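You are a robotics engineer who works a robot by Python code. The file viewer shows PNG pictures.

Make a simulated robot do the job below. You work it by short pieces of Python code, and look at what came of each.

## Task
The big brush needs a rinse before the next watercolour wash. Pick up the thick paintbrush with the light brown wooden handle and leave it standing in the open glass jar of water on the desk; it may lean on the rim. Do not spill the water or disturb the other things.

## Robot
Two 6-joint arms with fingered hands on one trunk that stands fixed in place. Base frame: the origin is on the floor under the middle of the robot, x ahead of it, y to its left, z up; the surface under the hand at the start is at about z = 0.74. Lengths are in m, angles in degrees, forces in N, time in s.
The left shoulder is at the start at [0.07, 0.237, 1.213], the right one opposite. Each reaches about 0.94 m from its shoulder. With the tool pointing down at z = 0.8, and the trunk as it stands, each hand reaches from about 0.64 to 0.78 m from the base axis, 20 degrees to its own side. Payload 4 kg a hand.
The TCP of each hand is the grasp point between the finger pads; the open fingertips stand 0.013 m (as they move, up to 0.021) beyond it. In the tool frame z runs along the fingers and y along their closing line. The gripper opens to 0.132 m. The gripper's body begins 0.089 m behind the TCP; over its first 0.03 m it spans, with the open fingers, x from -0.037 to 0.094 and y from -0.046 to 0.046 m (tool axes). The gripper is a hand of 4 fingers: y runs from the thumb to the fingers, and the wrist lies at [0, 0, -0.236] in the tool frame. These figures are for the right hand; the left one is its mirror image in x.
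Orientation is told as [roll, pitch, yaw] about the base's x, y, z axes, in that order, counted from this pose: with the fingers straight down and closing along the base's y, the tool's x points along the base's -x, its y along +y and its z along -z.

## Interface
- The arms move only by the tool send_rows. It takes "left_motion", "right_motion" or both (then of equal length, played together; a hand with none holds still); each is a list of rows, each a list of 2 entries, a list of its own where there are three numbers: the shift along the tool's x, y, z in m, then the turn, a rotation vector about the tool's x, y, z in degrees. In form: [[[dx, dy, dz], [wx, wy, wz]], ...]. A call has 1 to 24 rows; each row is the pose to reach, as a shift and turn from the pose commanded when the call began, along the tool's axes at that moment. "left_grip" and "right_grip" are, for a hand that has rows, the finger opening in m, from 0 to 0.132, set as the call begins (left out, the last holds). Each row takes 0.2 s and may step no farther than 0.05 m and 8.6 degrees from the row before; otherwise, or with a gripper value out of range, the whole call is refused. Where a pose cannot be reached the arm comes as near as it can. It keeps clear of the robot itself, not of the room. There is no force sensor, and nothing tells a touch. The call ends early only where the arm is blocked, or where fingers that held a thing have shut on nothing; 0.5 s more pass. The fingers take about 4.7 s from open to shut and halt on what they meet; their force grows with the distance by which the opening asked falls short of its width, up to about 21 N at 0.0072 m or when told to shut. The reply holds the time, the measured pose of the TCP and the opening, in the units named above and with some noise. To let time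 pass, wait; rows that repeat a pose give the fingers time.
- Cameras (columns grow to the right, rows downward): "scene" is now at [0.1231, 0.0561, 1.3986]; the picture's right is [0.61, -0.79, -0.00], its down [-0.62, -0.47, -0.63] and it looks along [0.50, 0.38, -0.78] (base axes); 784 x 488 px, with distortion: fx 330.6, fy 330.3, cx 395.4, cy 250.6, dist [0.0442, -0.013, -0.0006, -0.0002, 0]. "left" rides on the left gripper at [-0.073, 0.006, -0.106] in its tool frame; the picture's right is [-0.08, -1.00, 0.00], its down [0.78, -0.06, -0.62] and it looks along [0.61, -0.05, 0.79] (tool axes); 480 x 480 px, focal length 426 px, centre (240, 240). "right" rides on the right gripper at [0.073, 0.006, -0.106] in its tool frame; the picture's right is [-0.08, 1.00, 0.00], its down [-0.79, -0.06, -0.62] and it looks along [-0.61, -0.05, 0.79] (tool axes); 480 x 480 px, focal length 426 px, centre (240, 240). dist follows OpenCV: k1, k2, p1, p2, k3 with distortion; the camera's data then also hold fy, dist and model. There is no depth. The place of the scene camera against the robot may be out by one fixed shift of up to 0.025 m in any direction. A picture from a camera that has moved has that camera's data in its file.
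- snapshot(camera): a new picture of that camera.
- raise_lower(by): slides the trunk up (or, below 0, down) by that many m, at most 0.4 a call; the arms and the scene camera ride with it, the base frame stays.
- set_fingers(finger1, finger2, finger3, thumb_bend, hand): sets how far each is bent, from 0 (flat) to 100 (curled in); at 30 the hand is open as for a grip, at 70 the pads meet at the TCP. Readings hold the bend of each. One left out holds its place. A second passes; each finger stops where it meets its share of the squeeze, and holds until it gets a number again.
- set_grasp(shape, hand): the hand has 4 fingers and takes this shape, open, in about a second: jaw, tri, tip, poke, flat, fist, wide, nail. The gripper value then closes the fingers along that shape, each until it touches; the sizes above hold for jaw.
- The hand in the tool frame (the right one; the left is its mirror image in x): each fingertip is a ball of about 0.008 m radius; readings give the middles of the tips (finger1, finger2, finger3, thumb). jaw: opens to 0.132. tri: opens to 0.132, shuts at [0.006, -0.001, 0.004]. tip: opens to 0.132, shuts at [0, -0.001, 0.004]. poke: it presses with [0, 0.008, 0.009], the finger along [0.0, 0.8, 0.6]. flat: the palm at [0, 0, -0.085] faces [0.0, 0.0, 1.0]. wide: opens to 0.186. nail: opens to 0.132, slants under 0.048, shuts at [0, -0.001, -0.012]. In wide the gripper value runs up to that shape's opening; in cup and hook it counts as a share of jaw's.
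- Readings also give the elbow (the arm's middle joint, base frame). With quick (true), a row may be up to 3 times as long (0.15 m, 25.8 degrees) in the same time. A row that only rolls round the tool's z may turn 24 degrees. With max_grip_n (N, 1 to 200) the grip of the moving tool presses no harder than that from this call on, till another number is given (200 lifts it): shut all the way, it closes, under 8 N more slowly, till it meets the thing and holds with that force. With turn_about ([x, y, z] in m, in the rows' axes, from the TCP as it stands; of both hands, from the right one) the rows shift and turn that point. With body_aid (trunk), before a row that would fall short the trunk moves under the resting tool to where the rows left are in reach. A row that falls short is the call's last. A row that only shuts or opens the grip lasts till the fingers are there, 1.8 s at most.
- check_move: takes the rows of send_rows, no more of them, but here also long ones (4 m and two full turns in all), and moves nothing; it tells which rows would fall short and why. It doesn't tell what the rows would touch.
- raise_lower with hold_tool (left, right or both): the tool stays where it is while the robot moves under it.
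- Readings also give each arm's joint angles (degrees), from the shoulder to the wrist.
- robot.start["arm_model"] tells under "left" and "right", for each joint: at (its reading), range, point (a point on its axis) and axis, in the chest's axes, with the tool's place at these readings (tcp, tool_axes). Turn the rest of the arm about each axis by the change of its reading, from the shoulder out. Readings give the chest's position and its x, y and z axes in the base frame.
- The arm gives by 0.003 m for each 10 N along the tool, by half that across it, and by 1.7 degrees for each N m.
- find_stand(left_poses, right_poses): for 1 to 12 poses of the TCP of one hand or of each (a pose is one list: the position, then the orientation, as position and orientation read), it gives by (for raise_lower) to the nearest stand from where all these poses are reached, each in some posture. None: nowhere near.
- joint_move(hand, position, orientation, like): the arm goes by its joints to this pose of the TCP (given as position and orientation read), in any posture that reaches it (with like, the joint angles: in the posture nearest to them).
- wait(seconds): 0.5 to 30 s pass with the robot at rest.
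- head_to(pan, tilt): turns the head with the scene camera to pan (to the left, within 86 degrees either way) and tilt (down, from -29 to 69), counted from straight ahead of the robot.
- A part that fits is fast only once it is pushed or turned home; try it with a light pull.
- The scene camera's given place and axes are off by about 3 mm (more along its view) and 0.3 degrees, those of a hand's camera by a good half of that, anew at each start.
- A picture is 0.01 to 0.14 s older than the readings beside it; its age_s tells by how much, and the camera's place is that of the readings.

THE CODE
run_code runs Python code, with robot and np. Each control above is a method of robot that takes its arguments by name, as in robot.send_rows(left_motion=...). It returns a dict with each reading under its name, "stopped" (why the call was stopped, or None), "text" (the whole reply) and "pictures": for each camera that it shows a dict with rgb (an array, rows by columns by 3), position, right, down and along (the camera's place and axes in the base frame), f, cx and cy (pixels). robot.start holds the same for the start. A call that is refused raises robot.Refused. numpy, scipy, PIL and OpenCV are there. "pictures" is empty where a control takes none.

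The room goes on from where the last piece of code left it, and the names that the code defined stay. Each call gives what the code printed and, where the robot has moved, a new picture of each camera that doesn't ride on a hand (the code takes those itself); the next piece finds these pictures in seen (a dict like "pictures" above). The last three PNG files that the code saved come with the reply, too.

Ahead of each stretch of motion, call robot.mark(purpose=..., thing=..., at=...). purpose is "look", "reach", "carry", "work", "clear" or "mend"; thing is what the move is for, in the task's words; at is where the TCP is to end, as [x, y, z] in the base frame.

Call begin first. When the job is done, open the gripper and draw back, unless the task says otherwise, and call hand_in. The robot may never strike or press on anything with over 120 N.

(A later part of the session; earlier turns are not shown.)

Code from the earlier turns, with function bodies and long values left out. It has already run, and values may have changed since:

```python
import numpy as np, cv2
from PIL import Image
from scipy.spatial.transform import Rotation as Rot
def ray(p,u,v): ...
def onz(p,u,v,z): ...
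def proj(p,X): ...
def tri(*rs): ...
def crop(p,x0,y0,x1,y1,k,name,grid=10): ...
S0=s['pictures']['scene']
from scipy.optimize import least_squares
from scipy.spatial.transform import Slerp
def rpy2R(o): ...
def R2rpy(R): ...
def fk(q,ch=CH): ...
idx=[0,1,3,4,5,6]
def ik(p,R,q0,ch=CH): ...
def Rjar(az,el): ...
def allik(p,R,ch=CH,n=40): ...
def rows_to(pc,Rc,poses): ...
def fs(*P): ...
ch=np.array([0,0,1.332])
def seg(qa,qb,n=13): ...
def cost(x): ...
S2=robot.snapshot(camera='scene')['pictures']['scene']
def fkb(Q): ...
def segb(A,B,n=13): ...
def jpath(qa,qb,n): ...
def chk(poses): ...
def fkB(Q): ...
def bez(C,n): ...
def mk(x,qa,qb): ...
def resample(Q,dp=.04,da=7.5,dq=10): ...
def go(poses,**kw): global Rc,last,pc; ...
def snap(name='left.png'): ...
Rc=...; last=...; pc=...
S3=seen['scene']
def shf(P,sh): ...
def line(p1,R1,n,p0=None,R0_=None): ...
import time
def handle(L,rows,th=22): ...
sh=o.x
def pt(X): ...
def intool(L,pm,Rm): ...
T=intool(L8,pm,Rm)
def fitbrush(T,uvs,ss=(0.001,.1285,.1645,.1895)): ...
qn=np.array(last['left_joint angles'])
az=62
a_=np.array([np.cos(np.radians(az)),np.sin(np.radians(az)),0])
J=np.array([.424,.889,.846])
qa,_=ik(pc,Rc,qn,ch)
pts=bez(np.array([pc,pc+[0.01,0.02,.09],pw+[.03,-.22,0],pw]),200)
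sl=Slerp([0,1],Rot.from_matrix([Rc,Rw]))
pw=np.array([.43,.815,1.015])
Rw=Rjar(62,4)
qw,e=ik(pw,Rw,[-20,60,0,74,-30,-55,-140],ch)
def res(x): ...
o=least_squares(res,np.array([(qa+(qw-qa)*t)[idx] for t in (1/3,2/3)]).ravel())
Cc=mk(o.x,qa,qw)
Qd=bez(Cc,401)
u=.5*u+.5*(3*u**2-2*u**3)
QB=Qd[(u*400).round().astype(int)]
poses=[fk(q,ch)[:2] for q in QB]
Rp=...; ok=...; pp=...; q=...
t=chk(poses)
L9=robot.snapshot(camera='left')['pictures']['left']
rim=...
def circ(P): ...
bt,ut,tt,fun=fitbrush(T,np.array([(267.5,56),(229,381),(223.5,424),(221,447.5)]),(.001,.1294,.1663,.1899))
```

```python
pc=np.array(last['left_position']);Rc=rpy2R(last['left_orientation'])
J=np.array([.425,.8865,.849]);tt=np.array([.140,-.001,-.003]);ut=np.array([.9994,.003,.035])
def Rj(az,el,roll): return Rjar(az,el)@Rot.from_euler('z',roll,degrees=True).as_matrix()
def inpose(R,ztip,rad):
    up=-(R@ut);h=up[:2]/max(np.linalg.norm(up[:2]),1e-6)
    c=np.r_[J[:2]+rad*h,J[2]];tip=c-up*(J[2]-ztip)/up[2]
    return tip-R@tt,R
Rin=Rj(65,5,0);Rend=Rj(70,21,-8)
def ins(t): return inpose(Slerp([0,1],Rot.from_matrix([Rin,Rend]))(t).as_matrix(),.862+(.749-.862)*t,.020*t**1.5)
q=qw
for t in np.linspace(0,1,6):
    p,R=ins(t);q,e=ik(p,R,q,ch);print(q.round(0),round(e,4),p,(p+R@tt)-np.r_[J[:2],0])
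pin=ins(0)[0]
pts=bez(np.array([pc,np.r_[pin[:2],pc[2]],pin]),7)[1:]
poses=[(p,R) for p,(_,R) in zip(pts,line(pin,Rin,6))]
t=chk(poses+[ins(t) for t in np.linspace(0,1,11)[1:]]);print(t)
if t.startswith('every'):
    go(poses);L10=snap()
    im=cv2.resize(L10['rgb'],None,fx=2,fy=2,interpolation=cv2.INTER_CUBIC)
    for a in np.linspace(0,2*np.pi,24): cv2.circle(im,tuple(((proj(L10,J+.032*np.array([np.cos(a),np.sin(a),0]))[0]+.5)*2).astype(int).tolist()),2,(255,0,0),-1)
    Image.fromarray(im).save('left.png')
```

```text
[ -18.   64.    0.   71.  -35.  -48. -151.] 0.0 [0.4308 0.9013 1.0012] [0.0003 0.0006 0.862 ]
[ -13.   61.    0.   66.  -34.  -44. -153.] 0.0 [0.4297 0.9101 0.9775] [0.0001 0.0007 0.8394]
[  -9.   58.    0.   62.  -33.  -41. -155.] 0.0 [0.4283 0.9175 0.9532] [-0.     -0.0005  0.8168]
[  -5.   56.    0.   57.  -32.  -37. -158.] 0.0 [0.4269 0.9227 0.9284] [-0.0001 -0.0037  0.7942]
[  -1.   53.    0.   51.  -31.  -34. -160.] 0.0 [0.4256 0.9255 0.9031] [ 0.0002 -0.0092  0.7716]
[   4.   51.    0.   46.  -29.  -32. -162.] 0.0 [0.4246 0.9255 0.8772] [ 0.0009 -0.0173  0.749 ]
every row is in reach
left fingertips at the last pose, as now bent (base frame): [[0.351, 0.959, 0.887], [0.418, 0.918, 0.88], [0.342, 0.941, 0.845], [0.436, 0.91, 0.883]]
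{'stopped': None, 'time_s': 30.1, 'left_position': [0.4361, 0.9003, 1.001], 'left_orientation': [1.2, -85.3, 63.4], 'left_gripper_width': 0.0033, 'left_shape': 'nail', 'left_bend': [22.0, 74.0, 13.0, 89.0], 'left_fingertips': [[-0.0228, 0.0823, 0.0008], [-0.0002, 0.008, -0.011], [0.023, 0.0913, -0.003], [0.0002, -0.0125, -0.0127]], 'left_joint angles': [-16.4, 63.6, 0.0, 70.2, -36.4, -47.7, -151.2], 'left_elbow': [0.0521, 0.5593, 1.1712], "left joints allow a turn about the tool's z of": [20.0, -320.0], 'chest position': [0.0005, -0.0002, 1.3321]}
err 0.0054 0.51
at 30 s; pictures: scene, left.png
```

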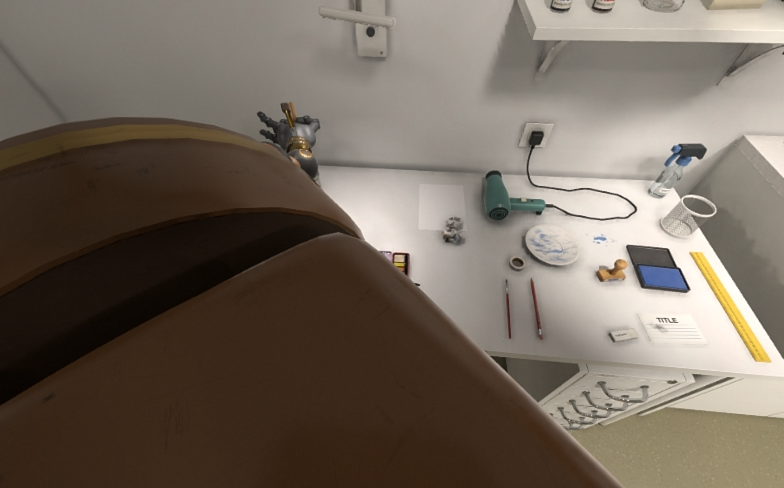

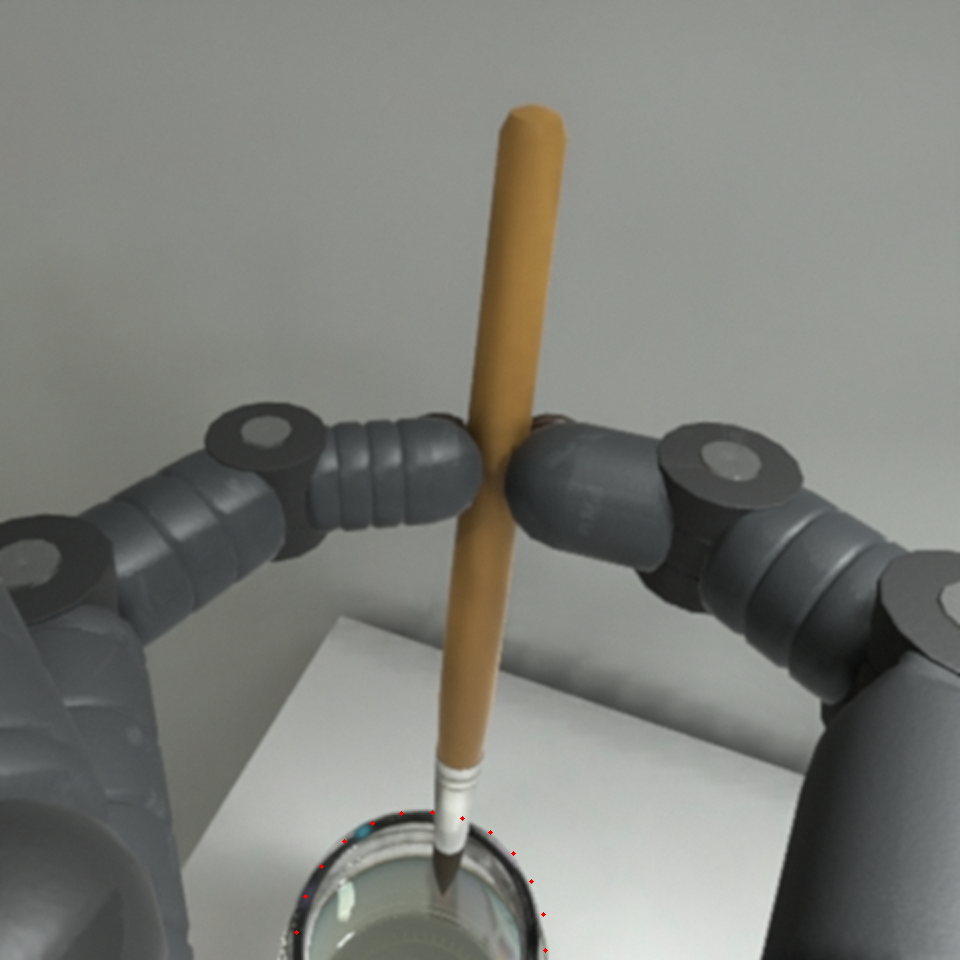

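```python
def campose(L):
    Rt=np.stack([T['right'],T['down'],T['along']],1);Rb=np.stack([L['right'],L['down'],L['along']],1)
    R=Rot.from_matrix(Rb@np.linalg.inv(Rt)).as_matrix();return L['position']-R@T['position'],R
print(campose(L9)[0],campose(L10)[0])
for i in range(3):
    L11=robot.snapshot(camera='left')['pictures']['left'];p,R=campose(L11);print(p,p+R@tt,np.degrees(Rot.from_matrix(R@Rc.T).as_rotvec()))
crop(L11,130,390,290,480,7,'a.png')
rim2=[(143.5,472),(150,446),(170,420),(207,405),(245,417),(262,441),(270,472)]
for z in (.843,.849,.855): print(z,circ(np.array([onz(L11,*uv,z) for uv in rim2])),circ(np.array([onz(L9,*uv,z) for uv in rim])))
```

```text
[0.4283 0.8154 1.0158] [0.4362 0.9004 1.002 ]
[0.4362 0.9004 1.002 ] [0.4306 0.8874 0.8627] [ 0.4562 -0.0329 -0.4366]
[0.4362 0.9004 1.002 ] [0.4306 0.8874 0.8627] [ 0.4562 -0.0329 -0.4366]
[0.4362 0.9004 1.002 ] [0.4306 0.8874 0.8627] [ 0.4562 -0.0329 -0.4366]
0.843 (array([0.4245, 0.889 , 0.0329]), np.float64(0.0005969059454188699)) (array([0.4265, 0.8908, 0.0328]), np.float64(0.0013054658345627648))
0.849 (array([0.4236, 0.8871, 0.0321]), np.float64(0.000582001281909536)) (array([0.4253, 0.887 , 0.032 ]), np.float64(0.0012745307023508679))
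0.855 (array([0.4227, 0.8852, 0.0312]), np.float64(0.0005670968893496352)) (array([0.4241, 0.8832, 0.0312]), np.float64(0.001243595421639293))
at 30 s; pictures: a.png
```

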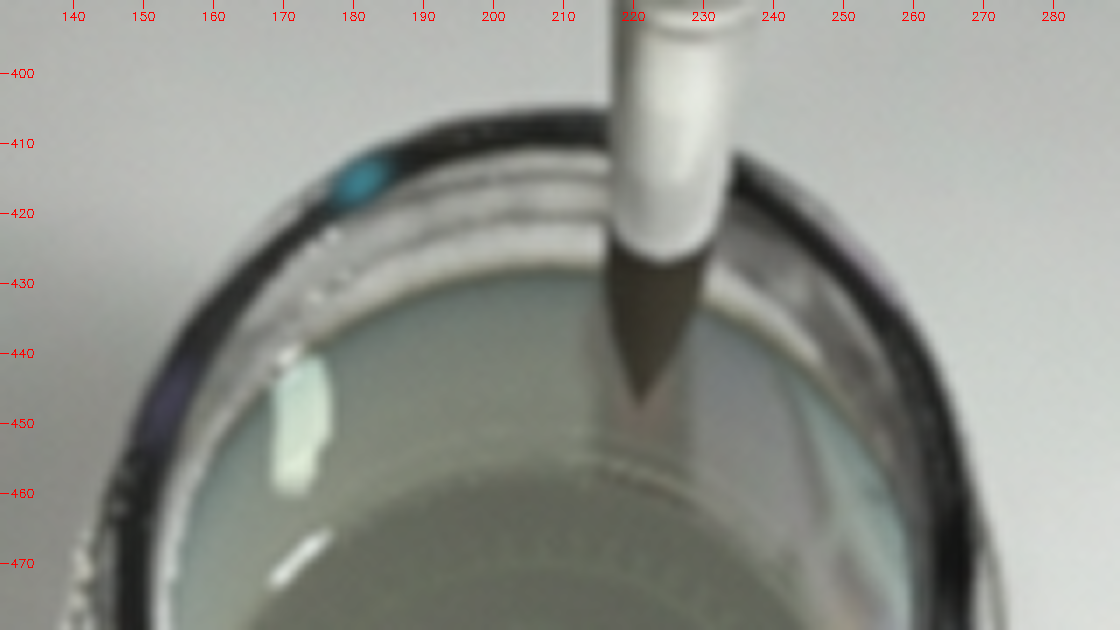

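```python
pc=np.array([.4353,.9005,1.0017]);Rc=Rot.from_rotvec(np.radians([.3,0,-.35])).as_matrix()@Rc
J=np.array([.4242,.887,.849])
u=np.linspace(0,1,14)[1:];u=.4*u+.6*(3*u**2-2*u**3)
poses=[ins(t) for t in u]
robot.mark(purpose="carry",thing="thick paintbrush into the open glass jar of water",at=poses[-1][0].tolist())
go(poses);L12=snap()
p,R=campose(L12);print(p,p+R@tt)
up=-(R@ut);tip=p+R@tt;c=tip+up*(J[2]-tip[2])/up[2];print('shaft at rim',c-J,np.linalg.norm(c-J))
im=cv2.resize(L12['rgb'],None,fx=2,fy=2,interpolation=cv2.INTER_CUBIC)
for a in np.linspace(0,2*np.pi,24): cv2.circle(im,tuple(((proj(L12,J+.032*np.array([np.cos(a),np.sin(a),0]))[0]+.5)*2).astype(int).tolist()),2,(255,0,0),-1)
Image.fromarray(im).save('left.png')
```

```text
{'stopped': None, 'time_s': 33.2, 'left_position': [0.4248, 0.9252, 0.8762], 'left_orientation': [-19.7, -67.1, 91.1], 'left_gripper_width': 0.0033, 'left_shape': 'nail', 'left_bend': [22.0, 74.0, 13.0, 89.0], 'left_fingertips': [[-0.0228, 0.0823, 0.0008], [-0.0002, 0.008, -0.011], [0.023, 0.0913, -0.003], [0.0002, -0.0125, -0.0127]], 'left_joint angles': [2.9, 51.4, 0.0, 46.8, -28.0, -31.7, -162.7], 'left_elbow': [0.1127, 0.518, 1.1137], "left joints allow a turn about the tool's z of": [10.0, -330.0], 'chest position': [0.001, -0.0002, 1.3321]}
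err 0.0016 0.51
[0.4246 0.9237 0.8756] [0.4257 0.8669 0.7476]
shaft at rim [-0.0003  0.0182  0.    ] 0.018164341096287808
at 33 s; pictures: scene, left.png
```

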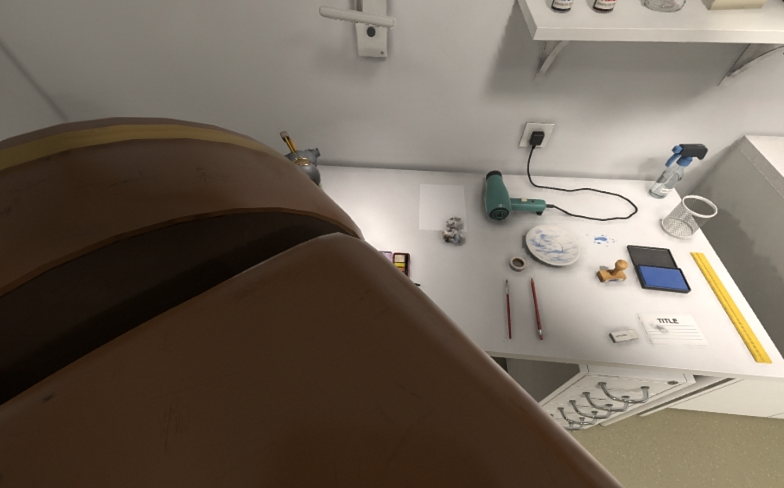

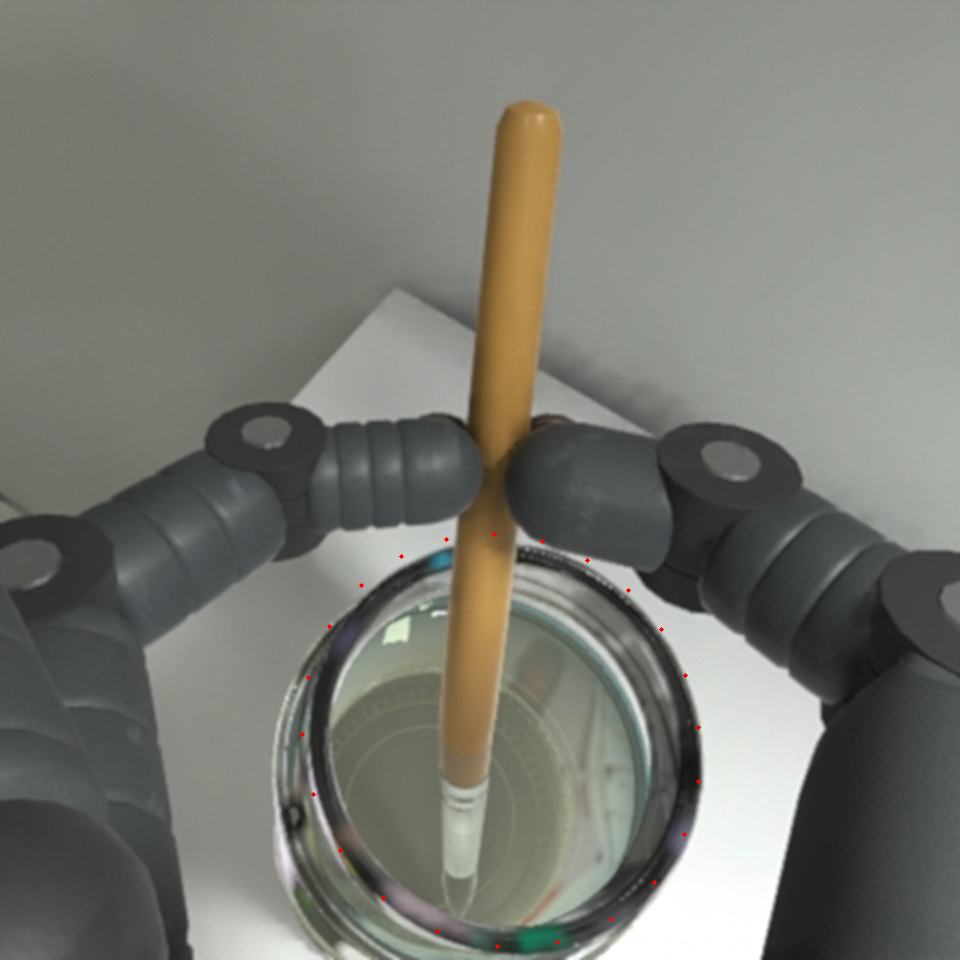

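```python
pe=np.array([.405,.80,.975]);Re=Rj(68,19,-8)
print(ik(pe,Re,[-20,60,0,74,-30,-55,-140],ch))
pts=bez(np.array([pc,pc-.05*Rc[:,2]+[0,0,.01],pe]),101)
u=np.linspace(0,1,9)[1:];u=.5*u+.5*(3*u**2-2*u**3)
sl=Slerp([0,1],Rot.from_matrix([Rc,Re]))
poses=[(pts[int(round(t*100))],sl(t).as_matrix()) for t in u]
t=chk(poses);print(t)
robot.mark(purpose="clear",thing="thick paintbrush standing in the glass jar",at=pe.tolist())
r=go([(pc,Rc)],left_grip=.045);L13=snap('released.png')
if t.startswith('every') and r['left_gripper_width']>.03:
    go(poses);L14=snap()
```

```text
(array([ -41.6285,   83.1821,    0.    ,   95.1633,   -6.0078,  -66.3778,
       -134.857 ]), np.float64(1.621274032289484e-10))
every row is in reach
left fingertips at the last pose, as now bent (base frame): [[0.328, 0.836, 0.985], [0.393, 0.793, 0.977], [0.319, 0.819, 0.942], [0.411, 0.785, 0.98]]
{'stopped': None, 'time_s': 34.9, 'left_position': [0.4248, 0.9254, 0.8767], 'left_orientation': [-19.6, -67.1, 91.1], 'left_gripper_width': 0.0431, 'left_shape': 'nail', 'left_bend': [2.0, 60.0, 4.0, 42.0], 'left_fingertips': [[-0.0233, 0.102, -0.0126], [-0.0004, 0.0296, -0.0112], [0.023, 0.0991, -0.0089], [0.0005, -0.0327, -0.0127]], 'left_joint angles': [3.0, 51.4, 0.0, 46.8, -28.0, -31.8, -162.7], 'left_elbow': [0.1133, 0.5153, 1.1122], "left joints allow a turn about the tool's z of": [10.0, -330.0], 'chest position': [0.0009, -0.0002, 1.3321]}
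err 0.0013 0.51
{'stopped': None, 'time_s': 37.1, 'left_position': [0.4053, 0.7989, 0.9741], 'left_orientation': [-22.0, -69.4, 91.5], 'left_gripper_width': 0.043, 'left_shape': 'nail', 'left_bend': [2.0, 60.0, 1.0, 42.0], 'left_fingertips': [[-0.0233, 0.102, -0.0126], [-0.0004, 0.0296, -0.0112], [0.0227, 0.1033, -0.0133], [0.0005, -0.0327, -0.0127]], 'left_joint angles': [-41.3, 82.8, 0.0, 95.4, -6.1, -66.6, -135.2], 'left_elbow': [0.066, 0.5903, 1.2786], "left joints allow a turn about the tool's z of": [50.0, -300.0], 'chest position': [0.0008, 0.0001, 1.3321]}
err 0.0015 0.16
at 37 s; pictures: scene, released.png, left.png
```

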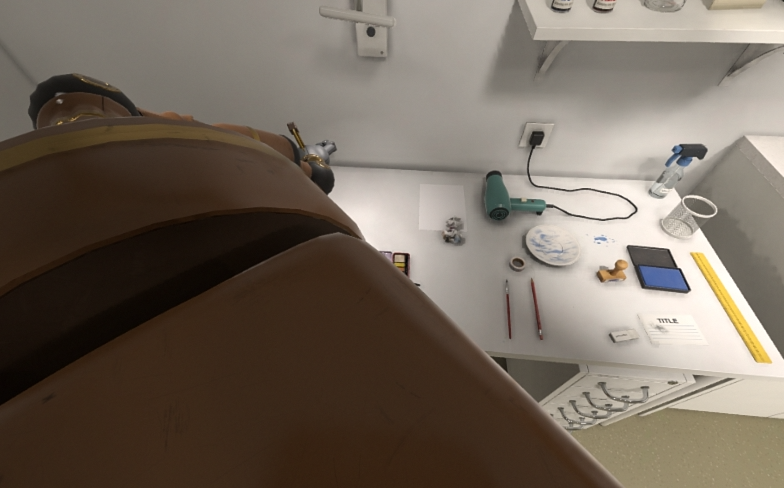

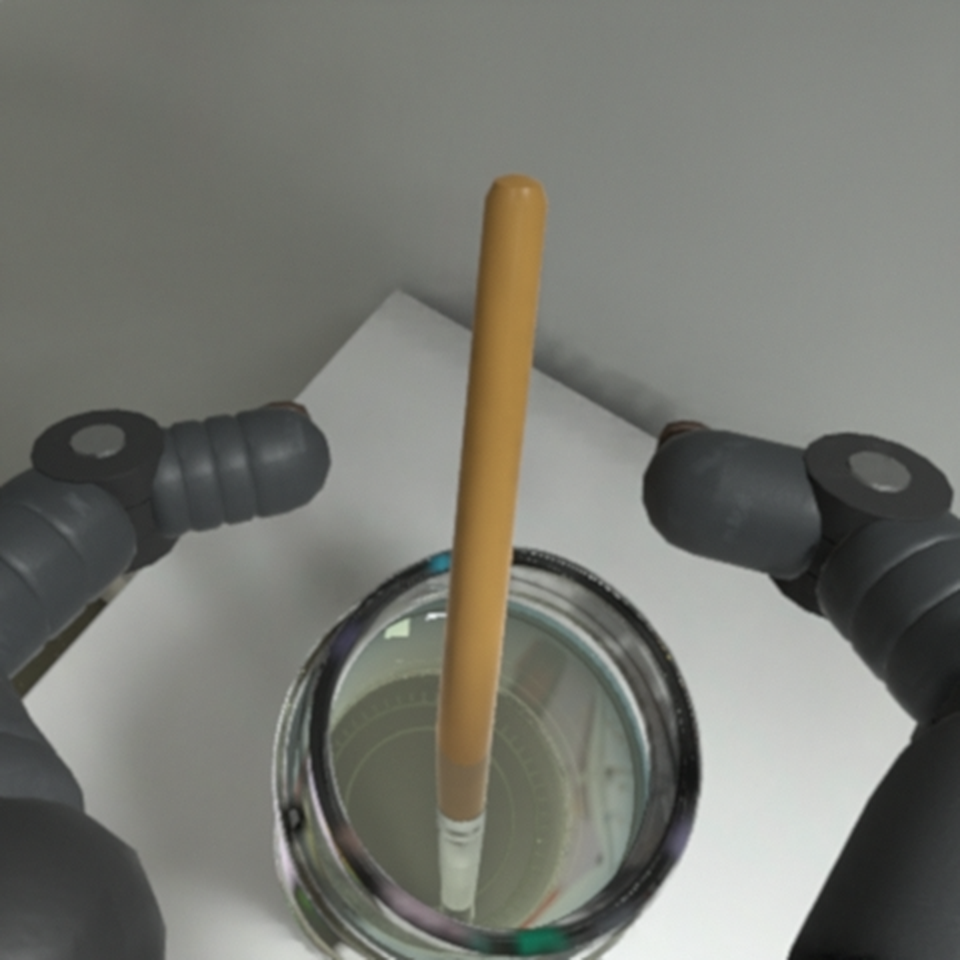

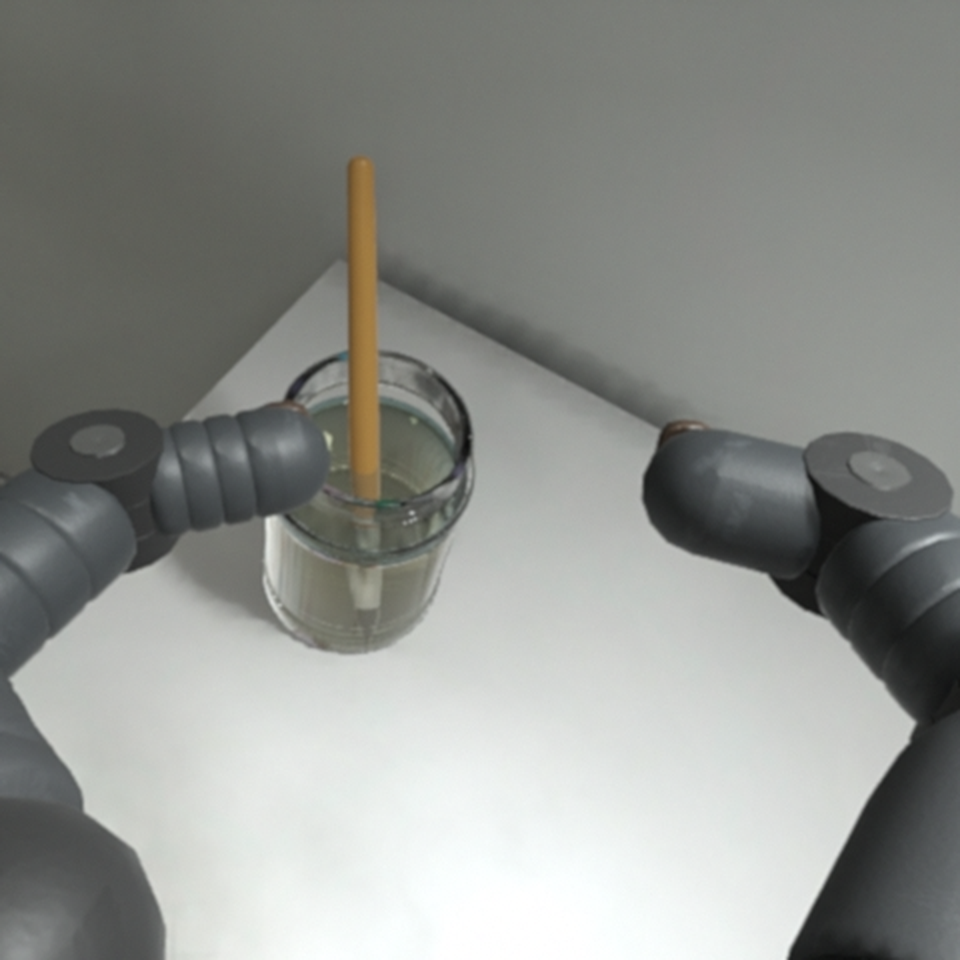

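```python
time.sleep(2);L15=snap()
print('butt',tri(ray(L13,258,91),ray(L15,180.5,80)))
print('jar',circ(np.array([onz(L15,*uv,.849) for uv in [(143,200),(160,182),(192,175),(220,188),(236,218),(225,245),(192,258)]])))
S9=robot.snapshot(camera='scene')['pictures']['scene']
Image.fromarray(cv2.resize(np.vstack([S3['rgb'][130:380,340:],S9['rgb'][130:380,340:]]),None,fx=2,fy=2)).save('cmp.png')
```

```text
butt (array([0.4258, 0.9394, 0.9099]), [np.float64(0.0002157857217470002), np.float64(0.00021578572174707212)])
jar (array([0.424 , 0.885 , 0.0319]), np.float64(0.0013436903592444205))
at 37 s; pictures: left.png, cmp.png
```

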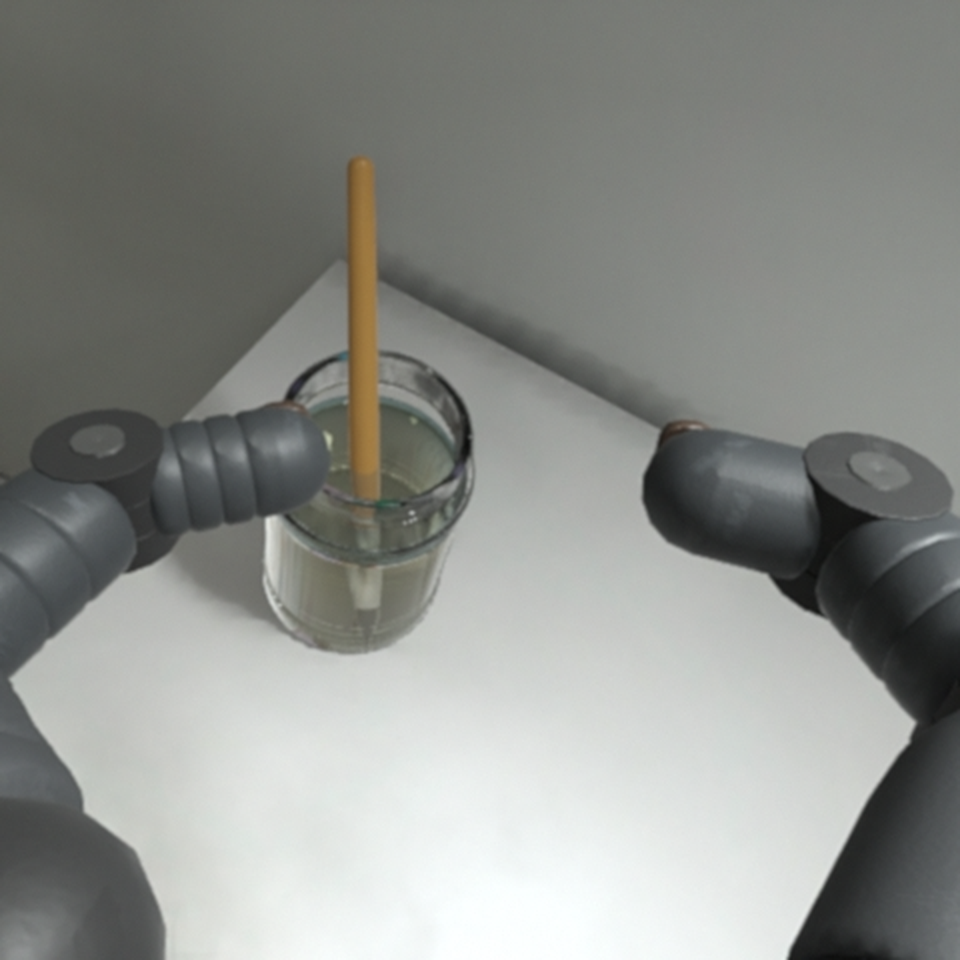

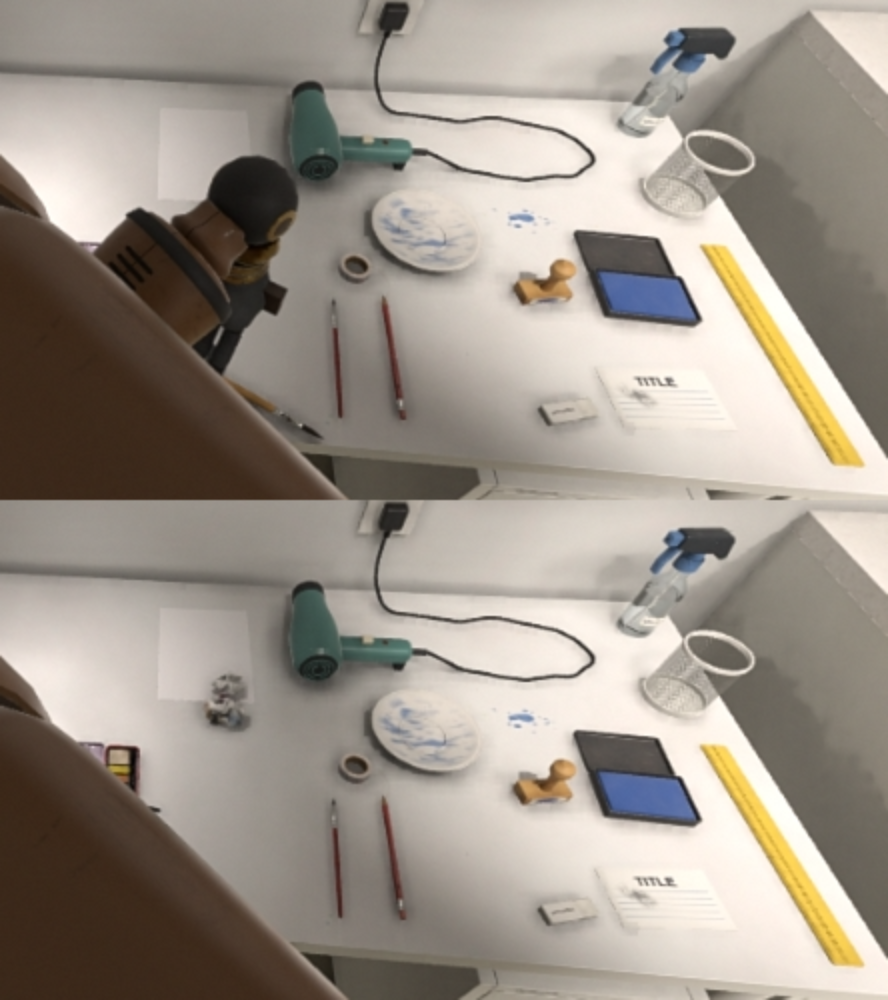

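Request:
hand_in()

```text
Handed in.
```

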